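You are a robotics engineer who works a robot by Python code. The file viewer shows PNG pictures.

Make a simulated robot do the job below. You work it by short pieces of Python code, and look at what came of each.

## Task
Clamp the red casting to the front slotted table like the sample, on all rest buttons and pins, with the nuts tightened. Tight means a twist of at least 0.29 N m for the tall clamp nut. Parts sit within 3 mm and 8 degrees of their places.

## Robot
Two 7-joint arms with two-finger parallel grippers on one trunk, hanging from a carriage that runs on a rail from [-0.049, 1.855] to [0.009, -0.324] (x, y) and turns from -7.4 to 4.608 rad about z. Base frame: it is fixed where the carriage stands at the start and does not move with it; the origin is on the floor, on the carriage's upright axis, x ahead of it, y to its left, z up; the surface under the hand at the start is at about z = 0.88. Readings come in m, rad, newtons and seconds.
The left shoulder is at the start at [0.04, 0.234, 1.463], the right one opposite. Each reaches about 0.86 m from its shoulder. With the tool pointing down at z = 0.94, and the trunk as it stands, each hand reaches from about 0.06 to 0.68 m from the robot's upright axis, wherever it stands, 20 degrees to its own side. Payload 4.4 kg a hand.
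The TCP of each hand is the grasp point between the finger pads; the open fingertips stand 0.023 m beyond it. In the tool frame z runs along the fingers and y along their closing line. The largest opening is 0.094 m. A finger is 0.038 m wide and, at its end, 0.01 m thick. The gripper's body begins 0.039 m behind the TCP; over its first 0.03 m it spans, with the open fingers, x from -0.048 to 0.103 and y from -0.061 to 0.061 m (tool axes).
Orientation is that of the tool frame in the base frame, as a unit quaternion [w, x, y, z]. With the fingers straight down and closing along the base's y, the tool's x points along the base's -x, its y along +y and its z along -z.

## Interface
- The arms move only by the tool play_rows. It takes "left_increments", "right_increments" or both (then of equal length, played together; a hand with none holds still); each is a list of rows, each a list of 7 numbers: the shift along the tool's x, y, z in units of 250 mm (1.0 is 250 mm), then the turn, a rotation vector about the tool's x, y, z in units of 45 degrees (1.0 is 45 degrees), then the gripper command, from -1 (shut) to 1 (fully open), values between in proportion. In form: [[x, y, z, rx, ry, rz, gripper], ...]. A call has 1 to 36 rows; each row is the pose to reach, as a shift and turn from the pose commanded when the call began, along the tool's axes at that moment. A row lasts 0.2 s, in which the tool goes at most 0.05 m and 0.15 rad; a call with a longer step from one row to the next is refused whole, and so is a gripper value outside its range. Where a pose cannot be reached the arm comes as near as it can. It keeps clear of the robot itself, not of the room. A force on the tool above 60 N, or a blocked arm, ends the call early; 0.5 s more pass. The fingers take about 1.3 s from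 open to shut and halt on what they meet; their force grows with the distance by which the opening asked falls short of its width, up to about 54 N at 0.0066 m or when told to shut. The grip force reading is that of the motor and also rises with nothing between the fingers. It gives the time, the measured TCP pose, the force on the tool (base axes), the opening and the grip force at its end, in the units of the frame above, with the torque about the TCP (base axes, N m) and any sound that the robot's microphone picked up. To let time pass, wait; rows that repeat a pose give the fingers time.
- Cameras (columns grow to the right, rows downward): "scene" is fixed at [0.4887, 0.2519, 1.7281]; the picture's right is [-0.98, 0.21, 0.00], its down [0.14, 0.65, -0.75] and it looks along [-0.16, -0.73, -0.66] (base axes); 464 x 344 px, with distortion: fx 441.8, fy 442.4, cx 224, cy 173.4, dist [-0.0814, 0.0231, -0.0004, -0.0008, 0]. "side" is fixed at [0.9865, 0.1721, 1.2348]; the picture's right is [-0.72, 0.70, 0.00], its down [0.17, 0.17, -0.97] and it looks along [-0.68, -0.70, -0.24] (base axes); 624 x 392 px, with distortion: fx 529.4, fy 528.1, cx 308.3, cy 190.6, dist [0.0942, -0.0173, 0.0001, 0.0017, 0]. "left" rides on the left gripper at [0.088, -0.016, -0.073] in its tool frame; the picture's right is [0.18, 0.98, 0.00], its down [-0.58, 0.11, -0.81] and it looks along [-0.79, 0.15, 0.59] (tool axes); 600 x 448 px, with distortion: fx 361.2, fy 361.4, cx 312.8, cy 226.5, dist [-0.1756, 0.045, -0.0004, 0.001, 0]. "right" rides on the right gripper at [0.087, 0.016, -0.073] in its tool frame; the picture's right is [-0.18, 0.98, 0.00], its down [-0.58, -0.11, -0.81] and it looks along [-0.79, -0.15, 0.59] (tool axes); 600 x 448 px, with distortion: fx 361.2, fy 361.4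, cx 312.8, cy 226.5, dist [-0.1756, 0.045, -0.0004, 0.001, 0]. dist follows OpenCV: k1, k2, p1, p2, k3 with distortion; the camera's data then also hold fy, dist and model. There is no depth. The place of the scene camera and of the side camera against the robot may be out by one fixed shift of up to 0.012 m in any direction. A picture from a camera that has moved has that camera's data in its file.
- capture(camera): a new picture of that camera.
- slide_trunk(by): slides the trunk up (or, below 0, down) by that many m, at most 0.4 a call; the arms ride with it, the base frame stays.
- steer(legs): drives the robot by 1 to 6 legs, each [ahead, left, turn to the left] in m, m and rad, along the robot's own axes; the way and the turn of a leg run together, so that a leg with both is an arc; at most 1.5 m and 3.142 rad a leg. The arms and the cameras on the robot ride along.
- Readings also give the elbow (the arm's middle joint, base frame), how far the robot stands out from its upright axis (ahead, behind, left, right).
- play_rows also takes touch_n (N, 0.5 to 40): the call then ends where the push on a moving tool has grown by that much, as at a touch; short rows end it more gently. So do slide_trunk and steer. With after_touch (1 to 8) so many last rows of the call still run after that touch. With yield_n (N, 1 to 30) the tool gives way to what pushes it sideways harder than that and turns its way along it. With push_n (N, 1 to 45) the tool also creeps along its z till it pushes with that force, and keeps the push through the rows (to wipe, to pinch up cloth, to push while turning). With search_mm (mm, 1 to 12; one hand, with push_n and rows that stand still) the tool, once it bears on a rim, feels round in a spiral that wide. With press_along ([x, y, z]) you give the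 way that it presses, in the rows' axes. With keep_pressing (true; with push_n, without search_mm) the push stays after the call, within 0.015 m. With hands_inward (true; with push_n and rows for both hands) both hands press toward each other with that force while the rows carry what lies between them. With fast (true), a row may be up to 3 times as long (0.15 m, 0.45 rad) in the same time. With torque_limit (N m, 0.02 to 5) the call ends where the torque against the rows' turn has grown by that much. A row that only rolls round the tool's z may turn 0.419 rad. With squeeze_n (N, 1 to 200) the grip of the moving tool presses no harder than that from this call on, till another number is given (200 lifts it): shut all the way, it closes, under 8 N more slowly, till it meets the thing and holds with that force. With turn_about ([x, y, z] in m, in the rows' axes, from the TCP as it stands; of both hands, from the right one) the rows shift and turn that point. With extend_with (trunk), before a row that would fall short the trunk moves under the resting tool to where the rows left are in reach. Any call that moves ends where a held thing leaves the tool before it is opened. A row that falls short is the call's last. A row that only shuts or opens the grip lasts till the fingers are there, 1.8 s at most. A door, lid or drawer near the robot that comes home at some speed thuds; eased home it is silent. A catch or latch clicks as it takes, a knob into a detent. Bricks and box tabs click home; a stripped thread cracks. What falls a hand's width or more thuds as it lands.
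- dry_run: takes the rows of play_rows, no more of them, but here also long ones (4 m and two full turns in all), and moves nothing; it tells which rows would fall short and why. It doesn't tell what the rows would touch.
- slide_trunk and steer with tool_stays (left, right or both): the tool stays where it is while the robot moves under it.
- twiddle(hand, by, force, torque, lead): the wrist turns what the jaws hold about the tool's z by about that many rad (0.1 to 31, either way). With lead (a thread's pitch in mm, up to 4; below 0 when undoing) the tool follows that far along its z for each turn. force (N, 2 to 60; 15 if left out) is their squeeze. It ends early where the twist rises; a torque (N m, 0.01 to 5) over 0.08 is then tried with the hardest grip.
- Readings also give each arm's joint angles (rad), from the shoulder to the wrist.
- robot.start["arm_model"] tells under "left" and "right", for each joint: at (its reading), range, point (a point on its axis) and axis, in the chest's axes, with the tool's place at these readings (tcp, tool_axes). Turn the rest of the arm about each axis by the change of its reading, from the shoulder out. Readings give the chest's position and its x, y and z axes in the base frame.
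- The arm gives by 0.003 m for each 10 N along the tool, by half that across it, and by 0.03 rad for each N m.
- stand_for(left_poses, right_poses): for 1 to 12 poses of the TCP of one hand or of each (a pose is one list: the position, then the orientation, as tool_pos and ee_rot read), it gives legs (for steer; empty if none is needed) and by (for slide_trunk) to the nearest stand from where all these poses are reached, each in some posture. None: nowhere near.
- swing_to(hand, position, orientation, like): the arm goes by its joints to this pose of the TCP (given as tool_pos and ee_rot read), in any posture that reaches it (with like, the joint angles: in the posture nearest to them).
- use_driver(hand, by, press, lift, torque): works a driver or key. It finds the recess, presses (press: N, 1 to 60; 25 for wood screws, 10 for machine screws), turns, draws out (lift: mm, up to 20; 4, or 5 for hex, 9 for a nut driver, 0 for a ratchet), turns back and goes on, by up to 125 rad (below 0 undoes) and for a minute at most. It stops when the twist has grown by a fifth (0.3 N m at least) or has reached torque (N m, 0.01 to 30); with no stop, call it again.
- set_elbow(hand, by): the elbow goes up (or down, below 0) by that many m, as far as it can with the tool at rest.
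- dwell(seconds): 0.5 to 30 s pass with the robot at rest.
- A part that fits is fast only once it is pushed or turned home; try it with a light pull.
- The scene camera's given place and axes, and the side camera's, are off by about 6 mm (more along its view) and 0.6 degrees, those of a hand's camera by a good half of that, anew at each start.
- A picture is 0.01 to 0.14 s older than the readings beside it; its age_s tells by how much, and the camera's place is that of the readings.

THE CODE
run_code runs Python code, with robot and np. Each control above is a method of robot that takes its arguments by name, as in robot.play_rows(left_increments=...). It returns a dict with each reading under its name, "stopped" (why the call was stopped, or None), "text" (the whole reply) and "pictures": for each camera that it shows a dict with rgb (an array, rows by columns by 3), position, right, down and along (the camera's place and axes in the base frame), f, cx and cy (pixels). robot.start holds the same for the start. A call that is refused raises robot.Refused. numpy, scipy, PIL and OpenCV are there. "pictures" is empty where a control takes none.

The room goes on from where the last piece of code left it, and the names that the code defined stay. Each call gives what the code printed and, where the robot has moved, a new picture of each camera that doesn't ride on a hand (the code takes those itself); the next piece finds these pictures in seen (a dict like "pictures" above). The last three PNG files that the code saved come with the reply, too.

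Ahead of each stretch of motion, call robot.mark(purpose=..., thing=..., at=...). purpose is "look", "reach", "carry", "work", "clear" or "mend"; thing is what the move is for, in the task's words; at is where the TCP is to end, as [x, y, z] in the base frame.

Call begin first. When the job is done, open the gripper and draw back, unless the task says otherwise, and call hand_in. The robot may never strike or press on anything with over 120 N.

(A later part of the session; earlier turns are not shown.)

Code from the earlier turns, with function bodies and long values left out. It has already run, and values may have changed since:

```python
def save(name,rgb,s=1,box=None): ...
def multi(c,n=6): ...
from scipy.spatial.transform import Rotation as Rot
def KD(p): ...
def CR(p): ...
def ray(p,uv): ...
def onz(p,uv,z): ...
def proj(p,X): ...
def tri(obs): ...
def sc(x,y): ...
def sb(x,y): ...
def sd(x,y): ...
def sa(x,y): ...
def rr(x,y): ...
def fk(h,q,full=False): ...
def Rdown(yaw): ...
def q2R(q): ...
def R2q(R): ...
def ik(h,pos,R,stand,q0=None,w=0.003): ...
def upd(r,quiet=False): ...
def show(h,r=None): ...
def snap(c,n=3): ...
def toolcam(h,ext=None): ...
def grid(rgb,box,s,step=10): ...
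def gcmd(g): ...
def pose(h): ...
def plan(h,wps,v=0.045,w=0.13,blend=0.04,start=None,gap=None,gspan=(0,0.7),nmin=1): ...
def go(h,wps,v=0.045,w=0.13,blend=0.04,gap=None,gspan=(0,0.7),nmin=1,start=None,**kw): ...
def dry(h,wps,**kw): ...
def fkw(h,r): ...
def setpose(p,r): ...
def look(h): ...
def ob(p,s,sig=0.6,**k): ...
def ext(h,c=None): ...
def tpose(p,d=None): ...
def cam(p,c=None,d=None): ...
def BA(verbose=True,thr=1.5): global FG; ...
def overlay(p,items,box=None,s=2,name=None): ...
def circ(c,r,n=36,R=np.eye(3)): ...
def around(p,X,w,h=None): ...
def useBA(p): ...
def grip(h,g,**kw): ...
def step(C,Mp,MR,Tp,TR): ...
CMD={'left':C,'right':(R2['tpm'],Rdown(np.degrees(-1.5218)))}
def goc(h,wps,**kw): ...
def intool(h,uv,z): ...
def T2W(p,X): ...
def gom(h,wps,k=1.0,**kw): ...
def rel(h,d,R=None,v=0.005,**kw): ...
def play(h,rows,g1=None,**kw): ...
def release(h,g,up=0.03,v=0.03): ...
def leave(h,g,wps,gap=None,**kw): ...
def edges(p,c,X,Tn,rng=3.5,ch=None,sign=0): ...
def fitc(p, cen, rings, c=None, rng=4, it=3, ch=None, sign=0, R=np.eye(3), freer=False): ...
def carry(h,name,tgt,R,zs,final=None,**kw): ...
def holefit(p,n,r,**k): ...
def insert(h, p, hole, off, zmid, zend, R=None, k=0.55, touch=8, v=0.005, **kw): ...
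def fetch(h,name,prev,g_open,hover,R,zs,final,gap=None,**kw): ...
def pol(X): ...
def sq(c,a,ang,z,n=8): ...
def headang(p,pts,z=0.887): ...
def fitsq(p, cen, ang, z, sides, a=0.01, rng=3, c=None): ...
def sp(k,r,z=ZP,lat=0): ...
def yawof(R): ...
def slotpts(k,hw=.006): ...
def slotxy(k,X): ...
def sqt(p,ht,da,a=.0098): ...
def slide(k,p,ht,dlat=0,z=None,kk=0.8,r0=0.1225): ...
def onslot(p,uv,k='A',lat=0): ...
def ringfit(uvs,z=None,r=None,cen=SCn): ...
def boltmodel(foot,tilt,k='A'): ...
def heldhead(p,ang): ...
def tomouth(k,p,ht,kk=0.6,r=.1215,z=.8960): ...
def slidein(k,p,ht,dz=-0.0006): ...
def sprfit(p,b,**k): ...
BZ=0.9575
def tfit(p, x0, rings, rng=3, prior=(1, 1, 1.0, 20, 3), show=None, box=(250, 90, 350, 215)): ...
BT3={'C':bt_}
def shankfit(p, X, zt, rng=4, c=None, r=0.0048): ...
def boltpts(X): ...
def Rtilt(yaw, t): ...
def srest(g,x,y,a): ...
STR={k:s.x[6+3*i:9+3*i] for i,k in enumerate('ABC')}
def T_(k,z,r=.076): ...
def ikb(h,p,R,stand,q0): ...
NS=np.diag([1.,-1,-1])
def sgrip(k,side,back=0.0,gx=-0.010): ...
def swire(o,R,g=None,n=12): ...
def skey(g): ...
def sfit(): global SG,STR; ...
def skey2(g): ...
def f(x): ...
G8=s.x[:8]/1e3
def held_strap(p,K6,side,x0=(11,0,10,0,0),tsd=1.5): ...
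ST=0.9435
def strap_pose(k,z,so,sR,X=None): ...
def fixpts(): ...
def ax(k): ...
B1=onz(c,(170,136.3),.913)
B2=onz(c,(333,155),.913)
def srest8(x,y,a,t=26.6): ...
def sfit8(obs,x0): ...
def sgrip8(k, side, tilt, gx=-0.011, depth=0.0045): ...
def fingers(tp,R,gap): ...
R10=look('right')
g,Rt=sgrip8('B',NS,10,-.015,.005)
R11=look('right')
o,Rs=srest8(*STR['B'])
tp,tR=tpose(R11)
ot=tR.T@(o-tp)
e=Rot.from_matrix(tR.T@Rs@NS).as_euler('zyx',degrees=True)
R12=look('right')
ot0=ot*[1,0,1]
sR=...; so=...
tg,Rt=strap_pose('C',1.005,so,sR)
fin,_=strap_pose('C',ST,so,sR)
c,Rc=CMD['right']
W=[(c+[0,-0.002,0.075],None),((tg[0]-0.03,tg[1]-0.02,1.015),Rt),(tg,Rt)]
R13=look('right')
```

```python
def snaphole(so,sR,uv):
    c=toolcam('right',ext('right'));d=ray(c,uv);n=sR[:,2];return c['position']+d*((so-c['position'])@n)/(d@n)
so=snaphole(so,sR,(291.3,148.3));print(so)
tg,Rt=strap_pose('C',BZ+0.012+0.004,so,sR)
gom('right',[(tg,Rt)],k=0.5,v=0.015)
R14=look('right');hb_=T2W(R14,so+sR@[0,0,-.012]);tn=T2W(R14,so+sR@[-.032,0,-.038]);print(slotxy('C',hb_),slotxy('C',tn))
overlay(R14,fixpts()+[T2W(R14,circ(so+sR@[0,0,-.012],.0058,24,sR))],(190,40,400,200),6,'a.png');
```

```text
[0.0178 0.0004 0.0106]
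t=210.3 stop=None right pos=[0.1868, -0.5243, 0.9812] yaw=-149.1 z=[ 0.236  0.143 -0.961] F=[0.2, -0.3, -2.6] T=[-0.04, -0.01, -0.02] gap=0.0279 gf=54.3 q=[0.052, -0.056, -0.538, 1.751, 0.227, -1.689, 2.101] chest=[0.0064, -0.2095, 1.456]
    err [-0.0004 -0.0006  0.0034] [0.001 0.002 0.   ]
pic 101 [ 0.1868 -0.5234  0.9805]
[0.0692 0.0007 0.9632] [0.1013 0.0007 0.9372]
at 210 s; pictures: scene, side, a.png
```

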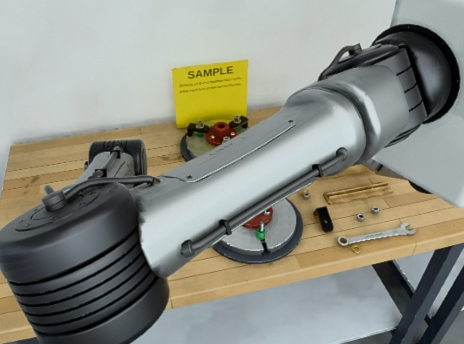

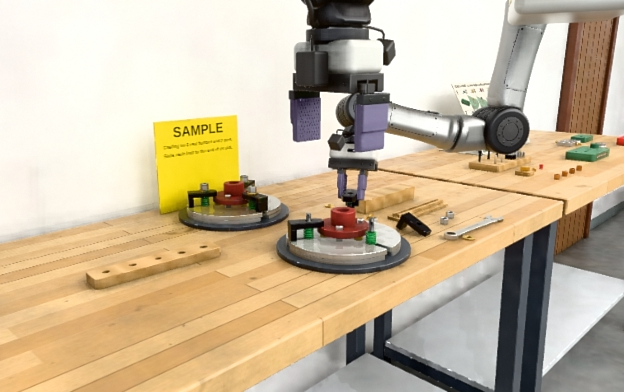

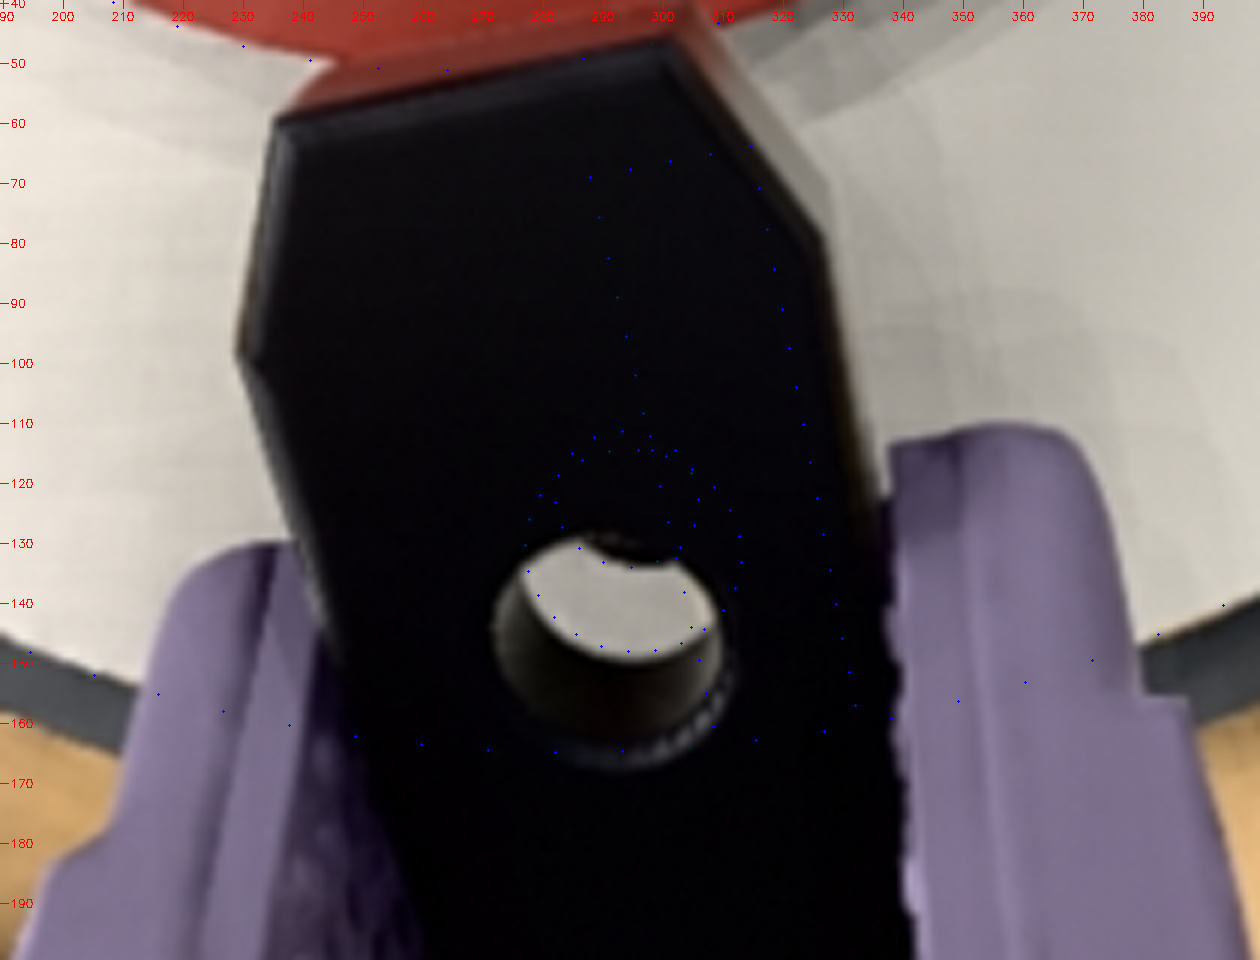

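```python
er,el=ax('C');c,Rc=CMD['right'];d=-el*0.0004-er*0.0011
goc('right',[(c+d+[0,0,-0.003],None),(c+d+[0,0,-0.036],None)],v=0.004,blend=0.001,touch_n=6)
R15=look('right');hb_=T2W(R15,so);tn=T2W(R15,so+sR@[-.032,0,-.035]);print(slotxy('C',hb_),slotxy('C',tn))
overlay(R15,fixpts(),(170,10,420,260),4,'a.png');
```

```text
t=213.2 stop=stopped in row 12 (right hand): the force on the tool changed by as much as was asked; the commanded pose now lies on the row's line, as far along as the tool got right pos=[0.1873, -0.5227, 0.9488] yaw=-149.2 z=[ 0.236  0.141 -0.961] F=[0.7, -0.4, -2.7] T=[-0.02, -0.05, 0.01] gap=0.0279 gf=53.8 q=[0.044, -0.056, -0.534, 1.663, 0.22, -1.599, 2.075] chest=[0.0064, -0.2096, 1.4559]
    err [-0.0006  0.      0.    ] [-0.001  0.002 -0.002]
pic 102 [ 0.1872 -0.5228  0.9486]
[0.0685 0.0004 0.9433] [0.1006 0.0004 0.9083]
at 213 s; pictures: scene, side, a.png
```

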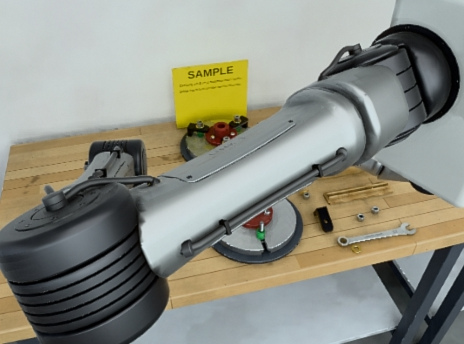

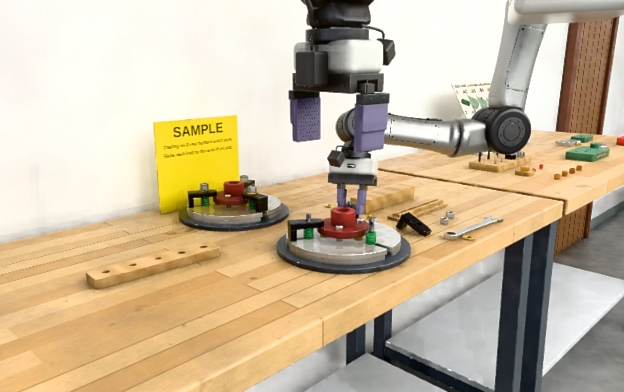

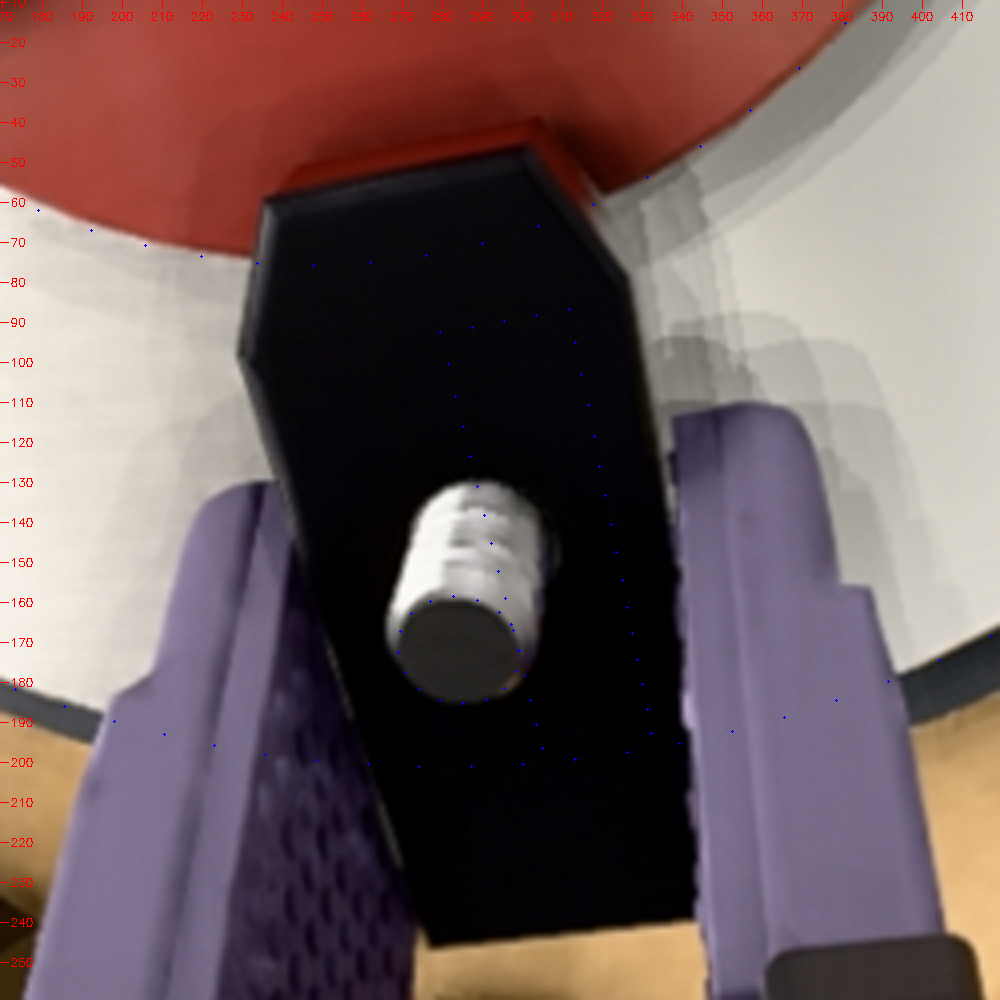

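```python
g,Rt=sgrip8('A',NS,13,-.012,.005)
fetch('right','clamp strap','clamp strap',0.04,g+Rt@[0,0,-0.036],Rt,1.0,g,gap=0.046,blend=0.015)
R16=look('right')
overlay(R16,[swire(*srest8(*STR['A']),G8[:6])],(190,0,430,230),5,'a.png');
```

```text
t=213.9 stop=None right pos=[0.1865, -0.5238, 0.9495] yaw=-149.2 z=[ 0.236  0.141 -0.961] F=[-0.2, -0.2, 0.7] T=[-0.02, -0.04, 0.02] gap=0.0399 gf=0.1 q=[0.042, -0.054, -0.532, 1.665, 0.22, -1.599, 2.073] chest=[0.0064, -0.2096, 1.4561]
    err [-0.0014 -0.0011  0.0007] [-0.001  0.002 -0.002]
t=217.4 stop=None right pos=[0.0821, -0.4285, 0.9515] yaw=-85.2 z=[ 0.015 -0.224 -0.974] F=[0.7, -0.7, -0.3] T=[-0.01, 0.0, 0.01] gap=0.0458 gf=0.2 q=[0.066, 0.318, -1.171, 1.988, -0.047, -1.726, 1.587] chest=[0.0064, -0.2096, 1.4563]
    err [-0.0009  0.0005  0.0022] [-0.     0.004  0.005]
pic 103 [ 0.0822 -0.4286  0.9514]
at 217 s; pictures: scene, side, a.png
```

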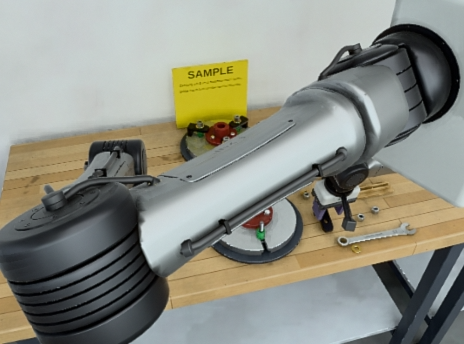

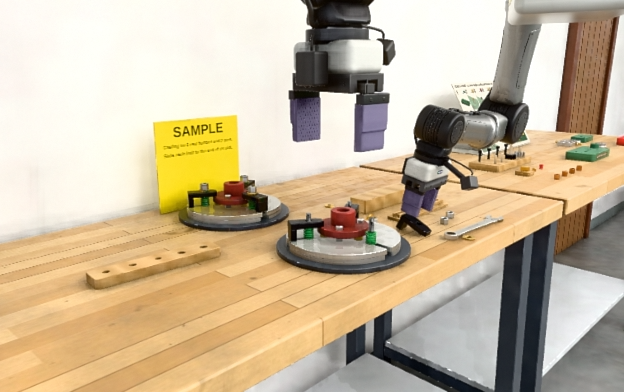

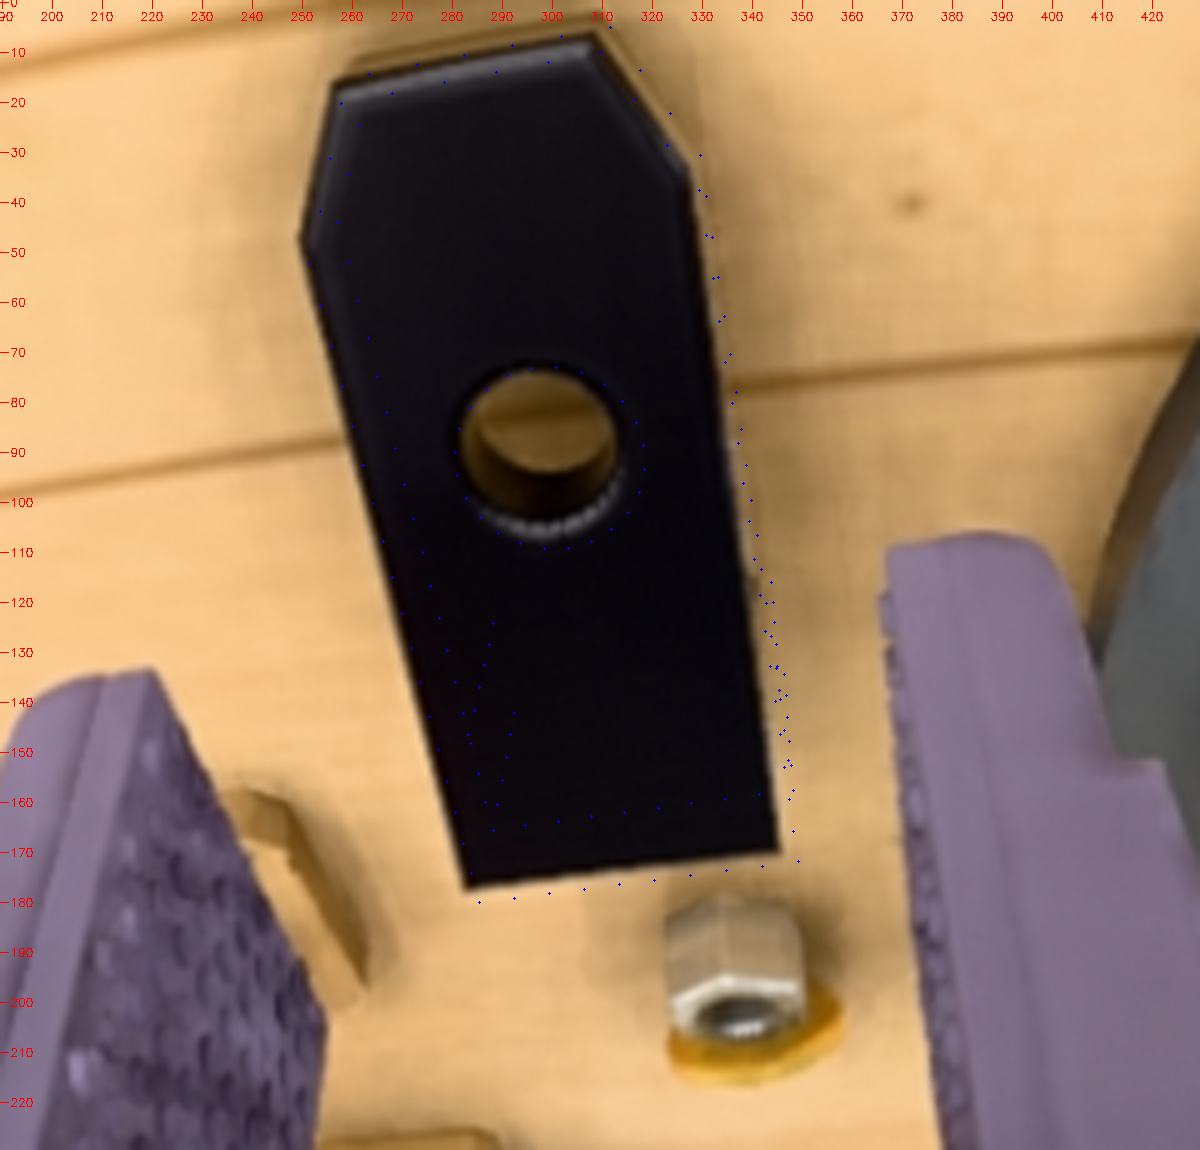

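```python
STR['A']=sfit8([(R16,n,uv) for n,uv in dict(hole=(297.3,89.7),hl=(282.3,177.7),hr=(345.8,170),tl=(249.3,46.5),tr=(328,33.5),nl=(255.8,15.8),nr=(308.8,6)).items()],STR['A'])
ob(R16,1,1.0,nut3=(337,203.3))
g,Rt=sgrip8('A',NS,13,-.012,.005)
gom('right',[(g,Rt)],k=0.6,v=0.018,gap=0.038,gspan=(0,.4))
R17=look('right');o,Rs=srest8(*STR['A']);tp,tR=tpose(R17);ot=tR.T@(o-tp);e=Rot.from_matrix(tR.T@Rs@NS).as_euler('zyx',degrees=True);print(ot,e)
assert abs(ot[1])<0.003
grip('right',0.0,squeeze_n=200)
R18=look('right')
ot0=ot*[1,0,1];overlay(R18,[swire(T2W(R18,ot0),Rs,G8[:6])],(210,30,400,260),5,'a.png');
```

```text
[  82.1  -424.85   93.48] [-0.2 -0.9 -0.3  0.   0.3 -0.1  0.1  0.8 -0.1  0.2  0.5 -0.2 -0.2 -0.1]
t=218.7 stop=None right pos=[0.0828, -0.4355, 0.9135] yaw=-86.2 z=[ 0.012 -0.229 -0.973] F=[0.5, 0.8, 0.8] T=[-0.01, -0.01, -0.01] gap=0.0376 gf=0.0 q=[0.054, 0.312, -1.157, 1.869, -0.054, -1.611, 1.595] chest=[0.0064, -0.2096, 1.4563]
    err [-0.0005  0.0003  0.0005] [-0.004  0.003  0.004]
pic 104 [ 0.0828 -0.4356  0.9137]
[ 0.013  -0.      0.0082] [  0.2642 -13.4143  -0.0188]
t=219.7 stop=None right pos=[0.0829, -0.4353, 0.9135] yaw=-86.2 z=[ 0.012 -0.229 -0.973] F=[0.3, 0.8, -0.2] T=[-0.01, 0.02, 0.02] gap=0.0278 gf=53.9 q=[0.054, 0.312, -1.157, 1.869, -0.054, -1.611, 1.595] chest=[0.0064, -0.2096, 1.4563]
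    err [-0.0004  0.0005  0.0005] [-0.004  0.003  0.004]
pic 105 [ 0.0829 -0.4354  0.9137]
at 220 s; pictures: scene, side, a.png
```

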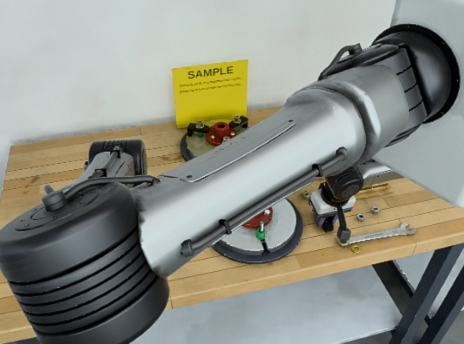

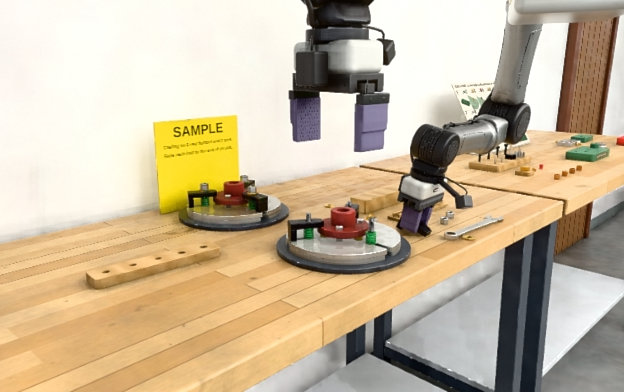

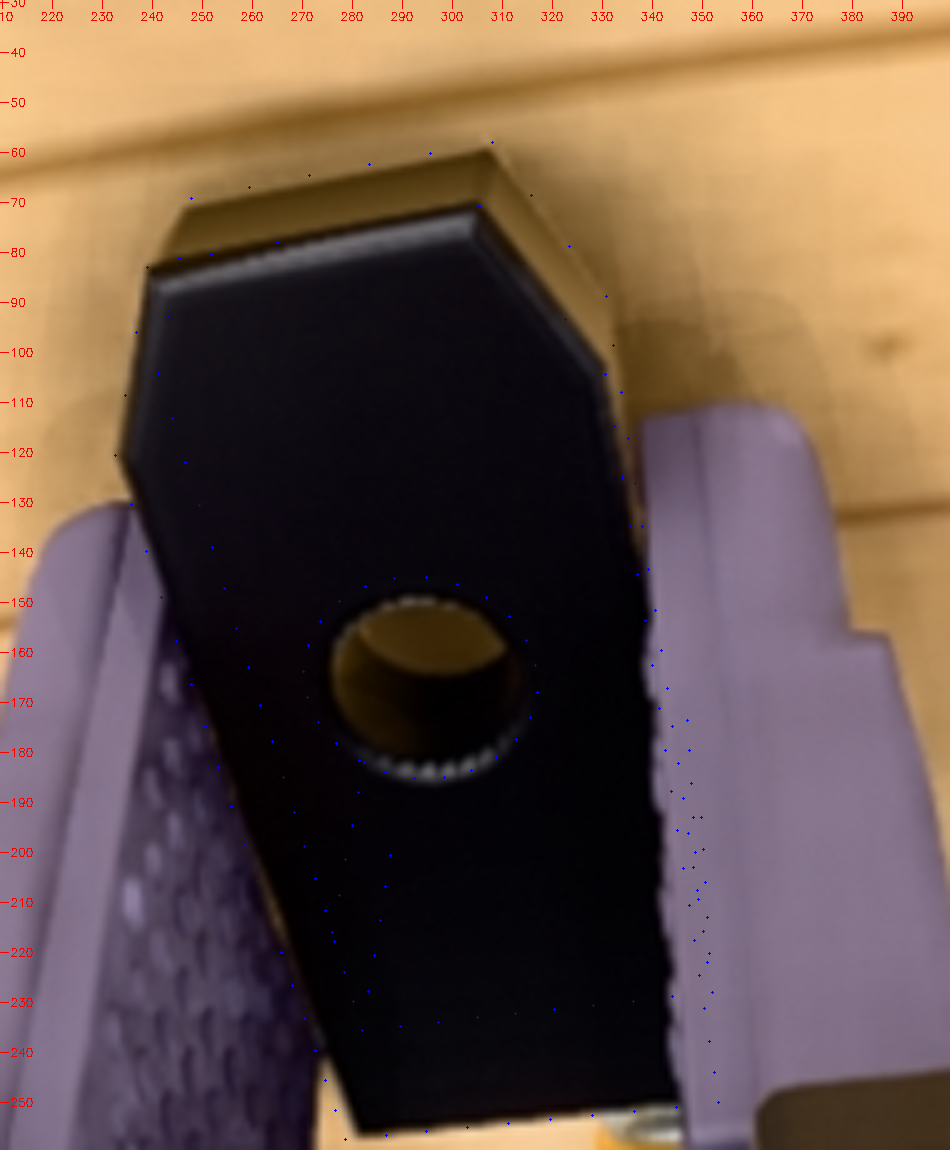

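```python
so,sR=held_strap(R18,dict(hole=(294.2,167.2),hl=(280.8,257),tl=(233.3,120.5),nl=(239.3,83),nr=(305.6,69.5),tr=(331.5,101.5)),NS,(ot[0]*1e3,0,ot[2]*1e3,0,e[1]),tsd=1)
so=snaphole(so,sR,(294.2,167.2))
BT3['B']=sp('B',.068,BZ,lat=0.0002)
tg,Rt=strap_pose('B',0.995,so,sR);fin,_=strap_pose('B',ST,so,sR);print(tg,fin,Rt[:,2])
c,Rc=CMD['right'];W=[(c+[0.005,0.003,0.06],Rtilt(-60,-8)),((0.16,-0.405,1.018),Rtilt(10,0)),((tg[0],tg[1],1.018),Rtilt(80,11)),(tg,Rt)]
dry('right',W,start=CMD['right'],blend=0.03)
```

```text
held [ 13.25   0.39   7.58  -0.42 -12.99] [ 0.8 -1.2  0.3  0.3 -0.1 -0.9  0.  -0.4 -0.1  0.5 -0.7  2.3 -1.1  0.4]
[ 0.261  -0.3943  0.9994] [ 0.261  -0.3943  0.9479] [ 0.0039 -0.2247 -0.9744]
27 every row is in reach
at 220 s; pictures: scene, side
```

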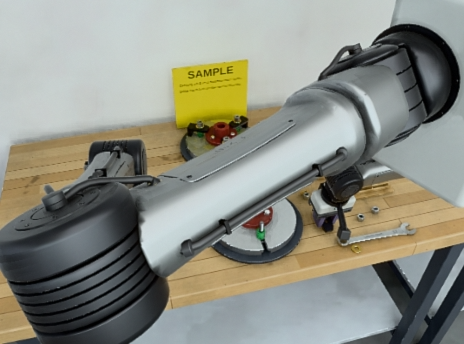

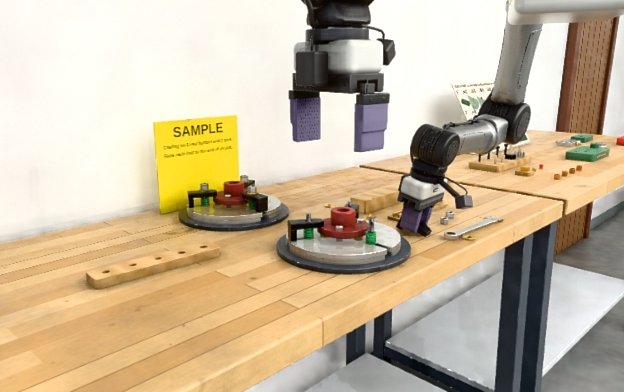

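```python
robot.mark(purpose='carry',thing='clamp strap',at=[float(v) for v in fin])
goc('right',W,blend=0.03)
R19=look('right');print(slotxy('B',T2W(R19,so+sR@[0,0,-.012])))
overlay(R19,fixpts(),(140,0,480,260),3,'b.png');
tg,Rt=strap_pose('B',BZ+0.012+0.004,so,sR)
gom('right',[(tg,Rt)],k=0.5,v=0.012)
R20=look('right');hb_=T2W(R20,so+sR@[0,0,-.012]);tn=T2W(R20,so+sR@[-.032,0,-.038]);print(slotxy('B',hb_),slotxy('B',tn))
overlay(R20,fixpts()+[T2W(R20,circ(so+sR@[0,0,-.012],.0058,24,sR))],(190,40,400,200),6,'a.png');
```

```text
t=225.6 stop=None right pos=[0.2589, -0.3947, 0.9998] yaw=91.0 z=[ 0.008 -0.222 -0.975] F=[-0.3, -1.3, -2.2] T=[0.01, 0.01, 0.03] gap=0.0277 gf=53.6 q=[0.902, -0.124, -1.869, 1.604, 0.733, -1.59, -0.782] chest=[0.0064, -0.2096, 1.4563]
    err [-0.0021 -0.0004  0.0004] [ 0.003 -0.004  0.002]
pic 106 [ 0.259  -0.3946  0.9994]
[0.0678 0.0022 0.983 ]
t=226.9 stop=None right pos=[0.2614, -0.3924, 0.9785] yaw=91.0 z=[ 0.008 -0.225 -0.974] F=[-0.6, 0.2, -2.5] T=[-0.05, -0.02, 0.0] gap=0.0277 gf=53.9 q=[0.885, -0.138, -1.899, 1.545, 0.719, -1.541, -0.787] chest=[0.0064, -0.2095, 1.4566]
    err [-0.0007  0.0017  0.0006] [ 0.    -0.004  0.   ]
pic 107 [ 0.2613 -0.3922  0.9784]
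[ 0.0701 -0.0002  0.962 ] [ 0.1021 -0.0002  0.936 ]
at 227 s; pictures: scene, side, b.png, a.png
```

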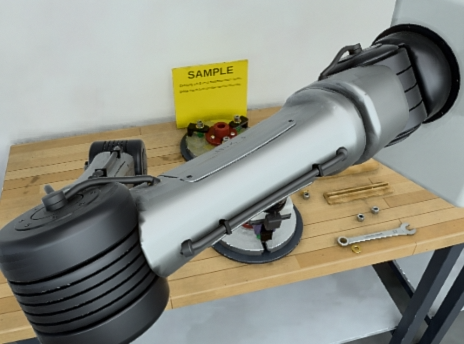

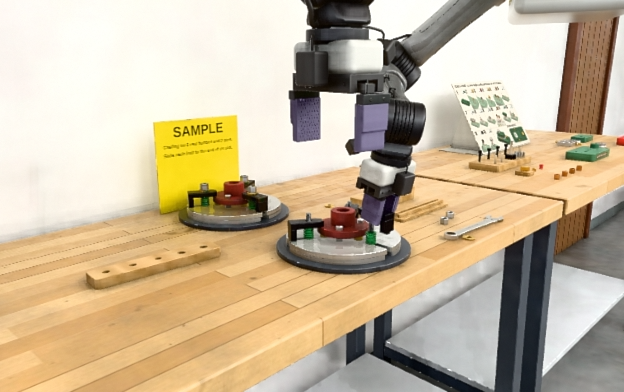

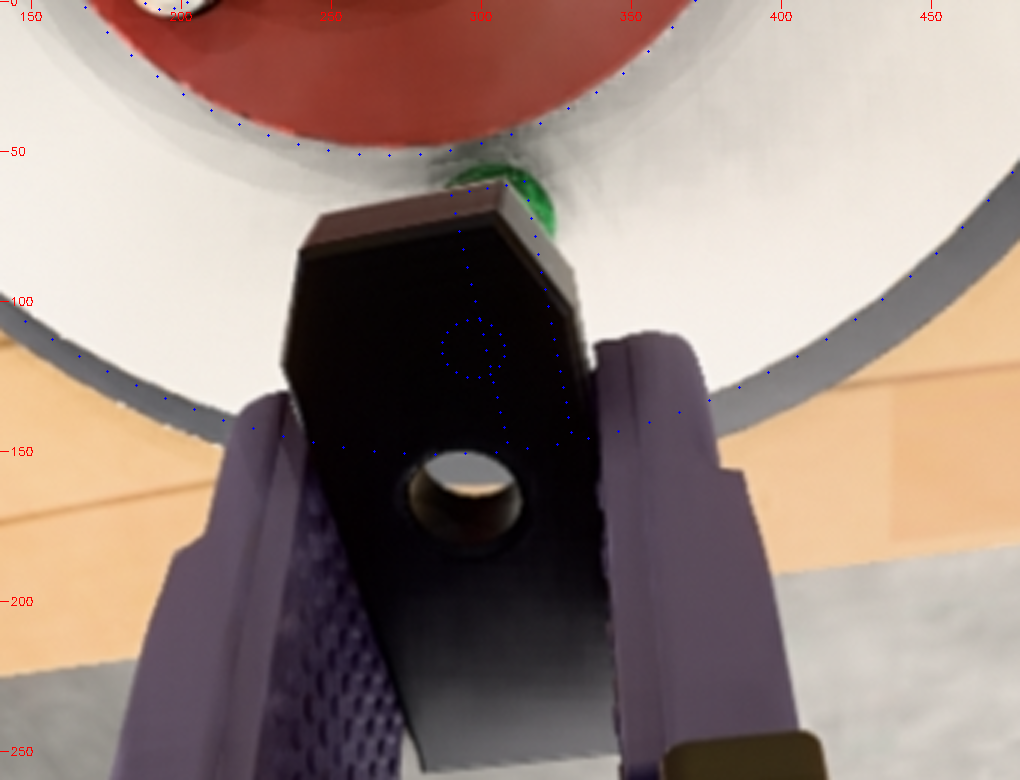

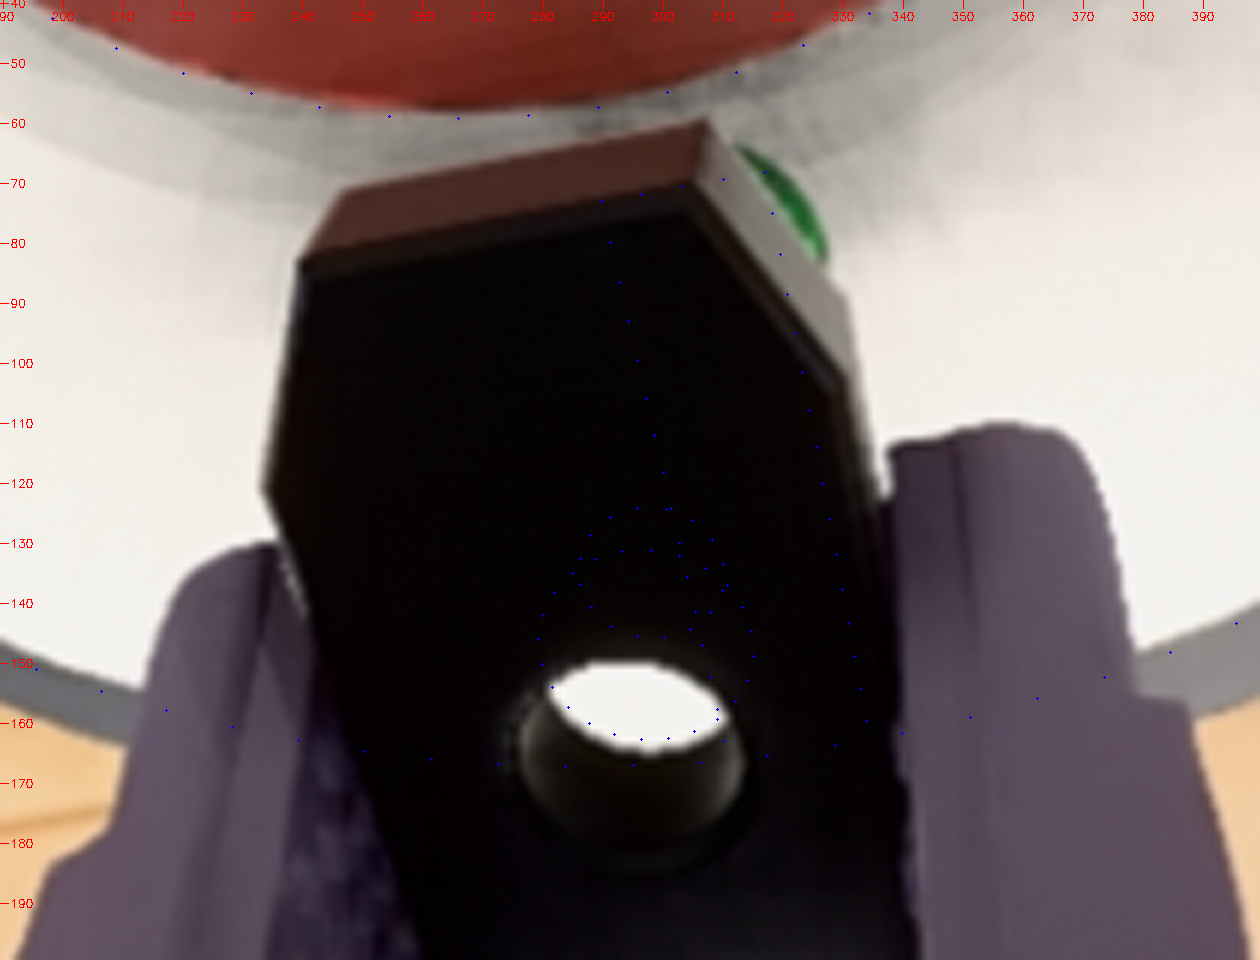

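```python
er,el=ax('B');c,Rc=CMD['right'];d=el*0.0002-er*0.0022
goc('right',[(c+d+[0,0,-0.0015],None),(c+d+[0,0,-0.035],None)],v=0.004,blend=0.001,touch_n=6)
R21=look('right');hb_=T2W(R21,so);tn=T2W(R21,so+sR@[-.032,0,-.035]);print(slotxy('B',hb_),slotxy('B',tn))
overlay(R21,fixpts(),(170,10,420,260),4,'a.png');
sdp=snap('side',4);overlay(sdp,[],(345,200,410,260),13,'b.png');
```

```text
t=229.6 stop=stopped in row 11 (right hand): the force on the tool changed by as much as was asked; the commanded pose now lies on the row's line, as far along as the tool got right pos=[0.2607, -0.3964, 0.9511] yaw=91.0 z=[ 0.008 -0.222 -0.975] F=[-0.1, 0.3, -0.8] T=[-0.02, 0.03, 0.01] gap=0.0277 gf=53.8 q=[0.852, -0.14, -1.923, 1.471, 0.693, -1.48, -0.81] chest=[0.0063, -0.2095, 1.4566]
    err [-0.0012 -0.      0.    ] [ 0.003 -0.004  0.   ]
pic 108 [ 0.2604 -0.3958  0.9511]
[0.0665 0.0009 0.9466] [0.0986 0.0008 0.9117]
at 230 s; pictures: scene, side, a.png, b.png
```

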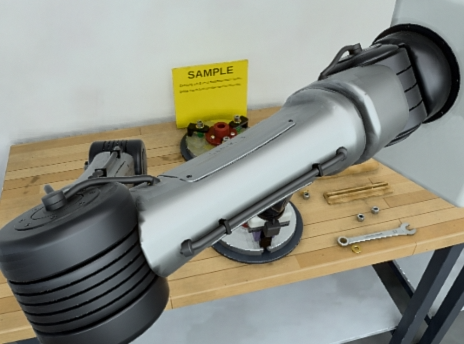

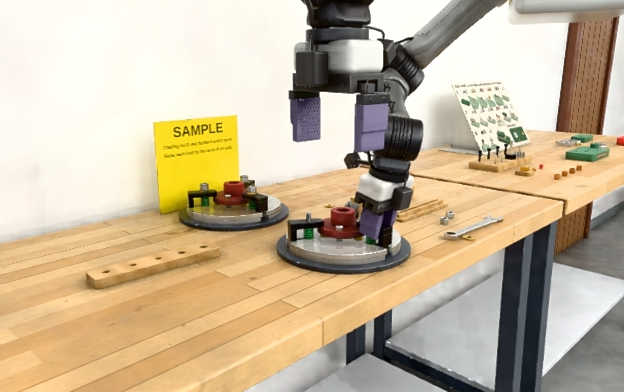

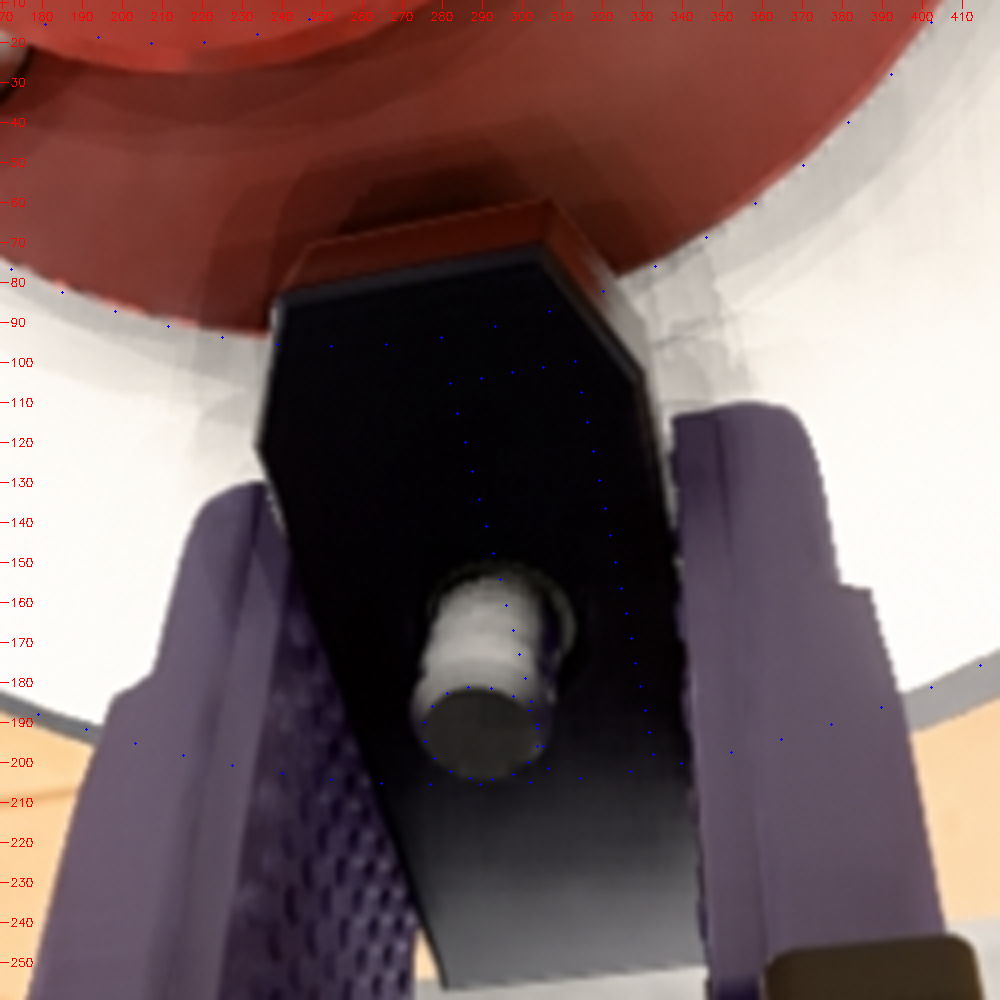

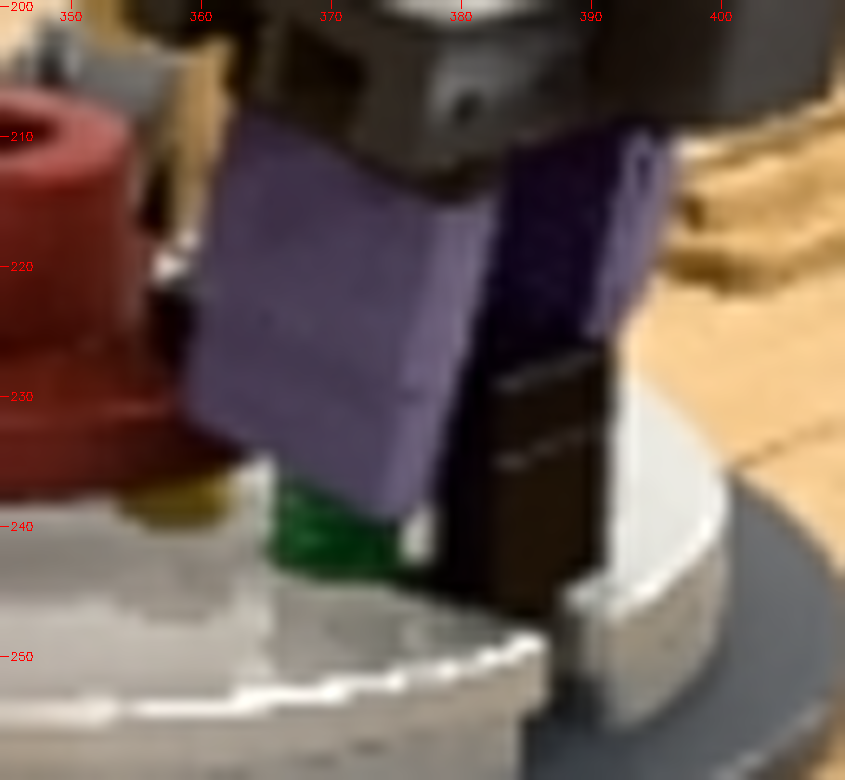

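```python
import inspect
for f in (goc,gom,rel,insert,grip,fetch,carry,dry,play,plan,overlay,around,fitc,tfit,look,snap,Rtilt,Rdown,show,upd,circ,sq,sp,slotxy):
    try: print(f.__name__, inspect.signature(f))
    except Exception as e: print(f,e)
p=look('right')
print(T2W(p,so), slotxy('B',T2W(p,so)))
show('right')
from PIL import Image
Image.fromarray(p['rgb']).resize((1200,896)).save('a.png')
s=robot.capture(camera='side')['pictures']['side']
Image.fromarray(s['rgb']).resize((1248,784)).save('b.png')
print(CMD['right'])
```

```text
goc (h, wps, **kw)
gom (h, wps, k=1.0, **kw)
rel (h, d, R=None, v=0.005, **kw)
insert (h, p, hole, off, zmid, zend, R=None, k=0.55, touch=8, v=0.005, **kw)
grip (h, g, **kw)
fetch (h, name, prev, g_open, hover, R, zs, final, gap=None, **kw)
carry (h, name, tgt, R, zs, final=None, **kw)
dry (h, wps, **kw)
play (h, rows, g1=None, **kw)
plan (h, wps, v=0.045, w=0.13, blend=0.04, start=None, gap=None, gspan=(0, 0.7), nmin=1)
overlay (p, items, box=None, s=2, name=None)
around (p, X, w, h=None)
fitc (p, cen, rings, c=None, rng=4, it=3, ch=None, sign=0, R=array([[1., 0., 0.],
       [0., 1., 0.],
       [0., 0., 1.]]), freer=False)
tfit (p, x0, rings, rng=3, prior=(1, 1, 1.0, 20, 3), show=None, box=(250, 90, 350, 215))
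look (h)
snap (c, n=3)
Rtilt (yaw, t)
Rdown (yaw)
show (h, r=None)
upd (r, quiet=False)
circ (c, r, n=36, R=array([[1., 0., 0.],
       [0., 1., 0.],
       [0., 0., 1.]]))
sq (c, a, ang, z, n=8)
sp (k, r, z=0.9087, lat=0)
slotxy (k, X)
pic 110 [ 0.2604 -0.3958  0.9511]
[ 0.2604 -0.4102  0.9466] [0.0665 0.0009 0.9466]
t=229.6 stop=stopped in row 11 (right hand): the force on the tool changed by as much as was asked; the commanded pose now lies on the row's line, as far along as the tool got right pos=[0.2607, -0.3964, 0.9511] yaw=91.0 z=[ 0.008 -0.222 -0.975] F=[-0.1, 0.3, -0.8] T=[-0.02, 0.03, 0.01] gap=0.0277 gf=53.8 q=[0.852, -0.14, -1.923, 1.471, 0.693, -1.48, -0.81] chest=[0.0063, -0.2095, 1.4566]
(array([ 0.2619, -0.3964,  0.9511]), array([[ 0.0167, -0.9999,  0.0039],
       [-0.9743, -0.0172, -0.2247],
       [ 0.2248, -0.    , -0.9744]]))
at 230 s; pictures: a.png, b.png
```

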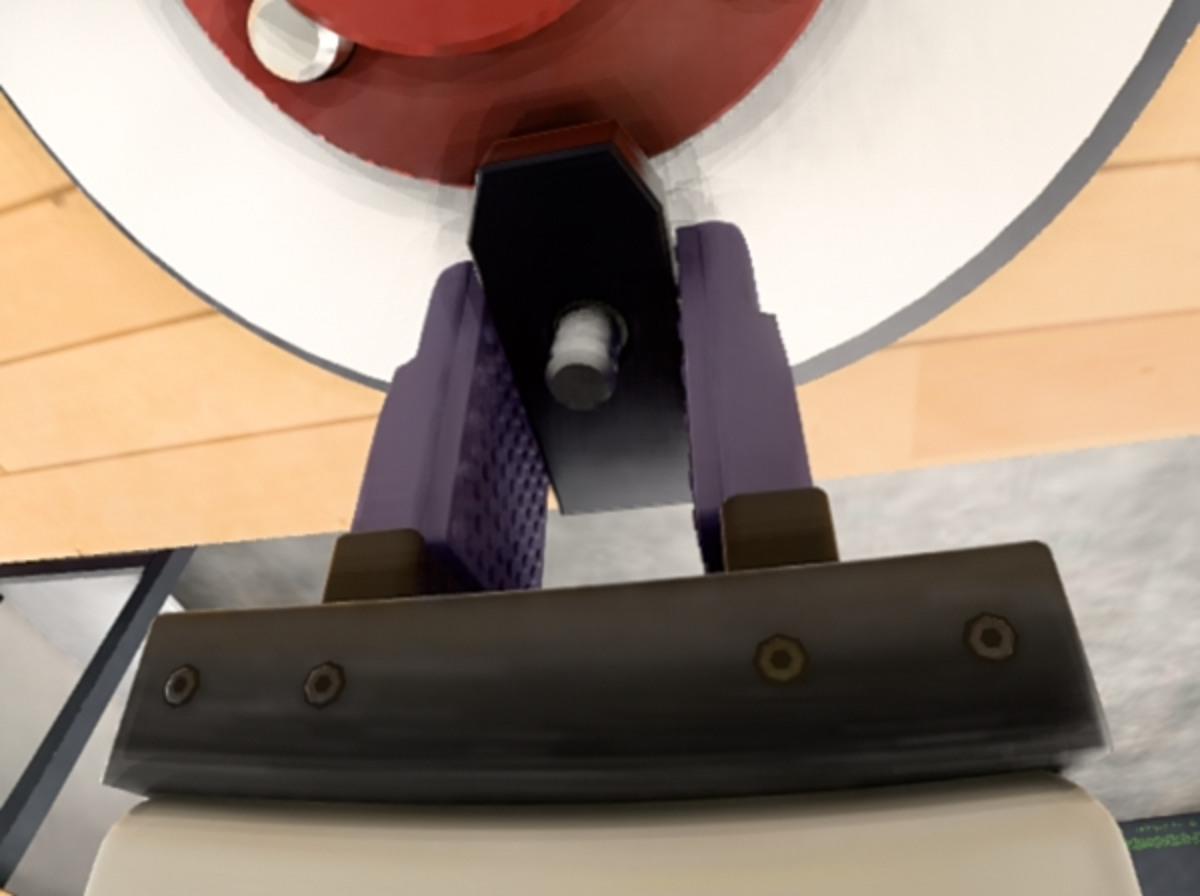

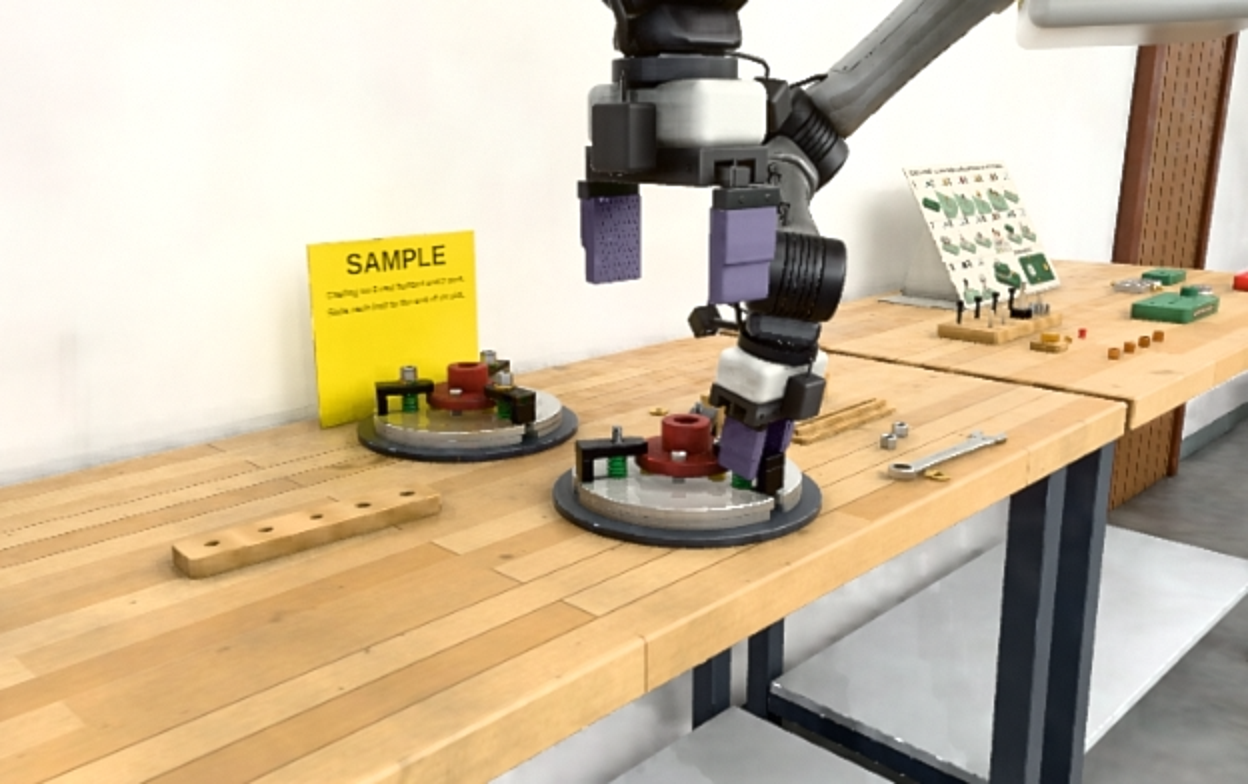

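```python
er,el=ax('B')
robot.mark(purpose='carry',thing='strap clamp',at=[0.2615,-0.396,0.948])
c0=CMD['right'][0].copy()
d=-0.0011*np.array(el)+0.0005*np.array(er)
goc('right',[(c0+d+[0,0,0.0003],None),(c0+d+[0,0,-0.0062],None)],v=0.002,blend=0.0005,touch_n=6)
p=look('right')
print(slotxy('B',T2W(p,so)))
Image.fromarray(p['rgb']).resize((1200,896)).save('a.png')
s=robot.capture(camera='side')['pictures']['side']
Image.fromarray(s['rgb'][170:290,260:440]).resize((1260,840),Image.BICUBIC).save('b.png')
```

```text
t=230.9 stop=stopped in row 4 (right hand): the force on the tool changed by as much as was asked; the commanded pose now lies on the row's line, as far along as the tool got right pos=[0.2619, -0.3967, 0.9525] yaw=91.0 z=[ 0.009 -0.221 -0.975] F=[-0.7, -0.2, -0.1] T=[0.02, 0.02, 0.04] gap=0.0277 gf=53.9 q=[0.853, -0.141, -1.92, 1.468, 0.696, -1.482, -0.813] chest=[0.0062, -0.2095, 1.4565]
    err [-0.0011 -0.0009  0.    ] [ 0.004 -0.005  0.002]
pic 111 [ 0.262  -0.3968  0.9525]
[ 0.0654 -0.0007  0.948 ]
at 231 s; pictures: scene, side, a.png, b.png
```

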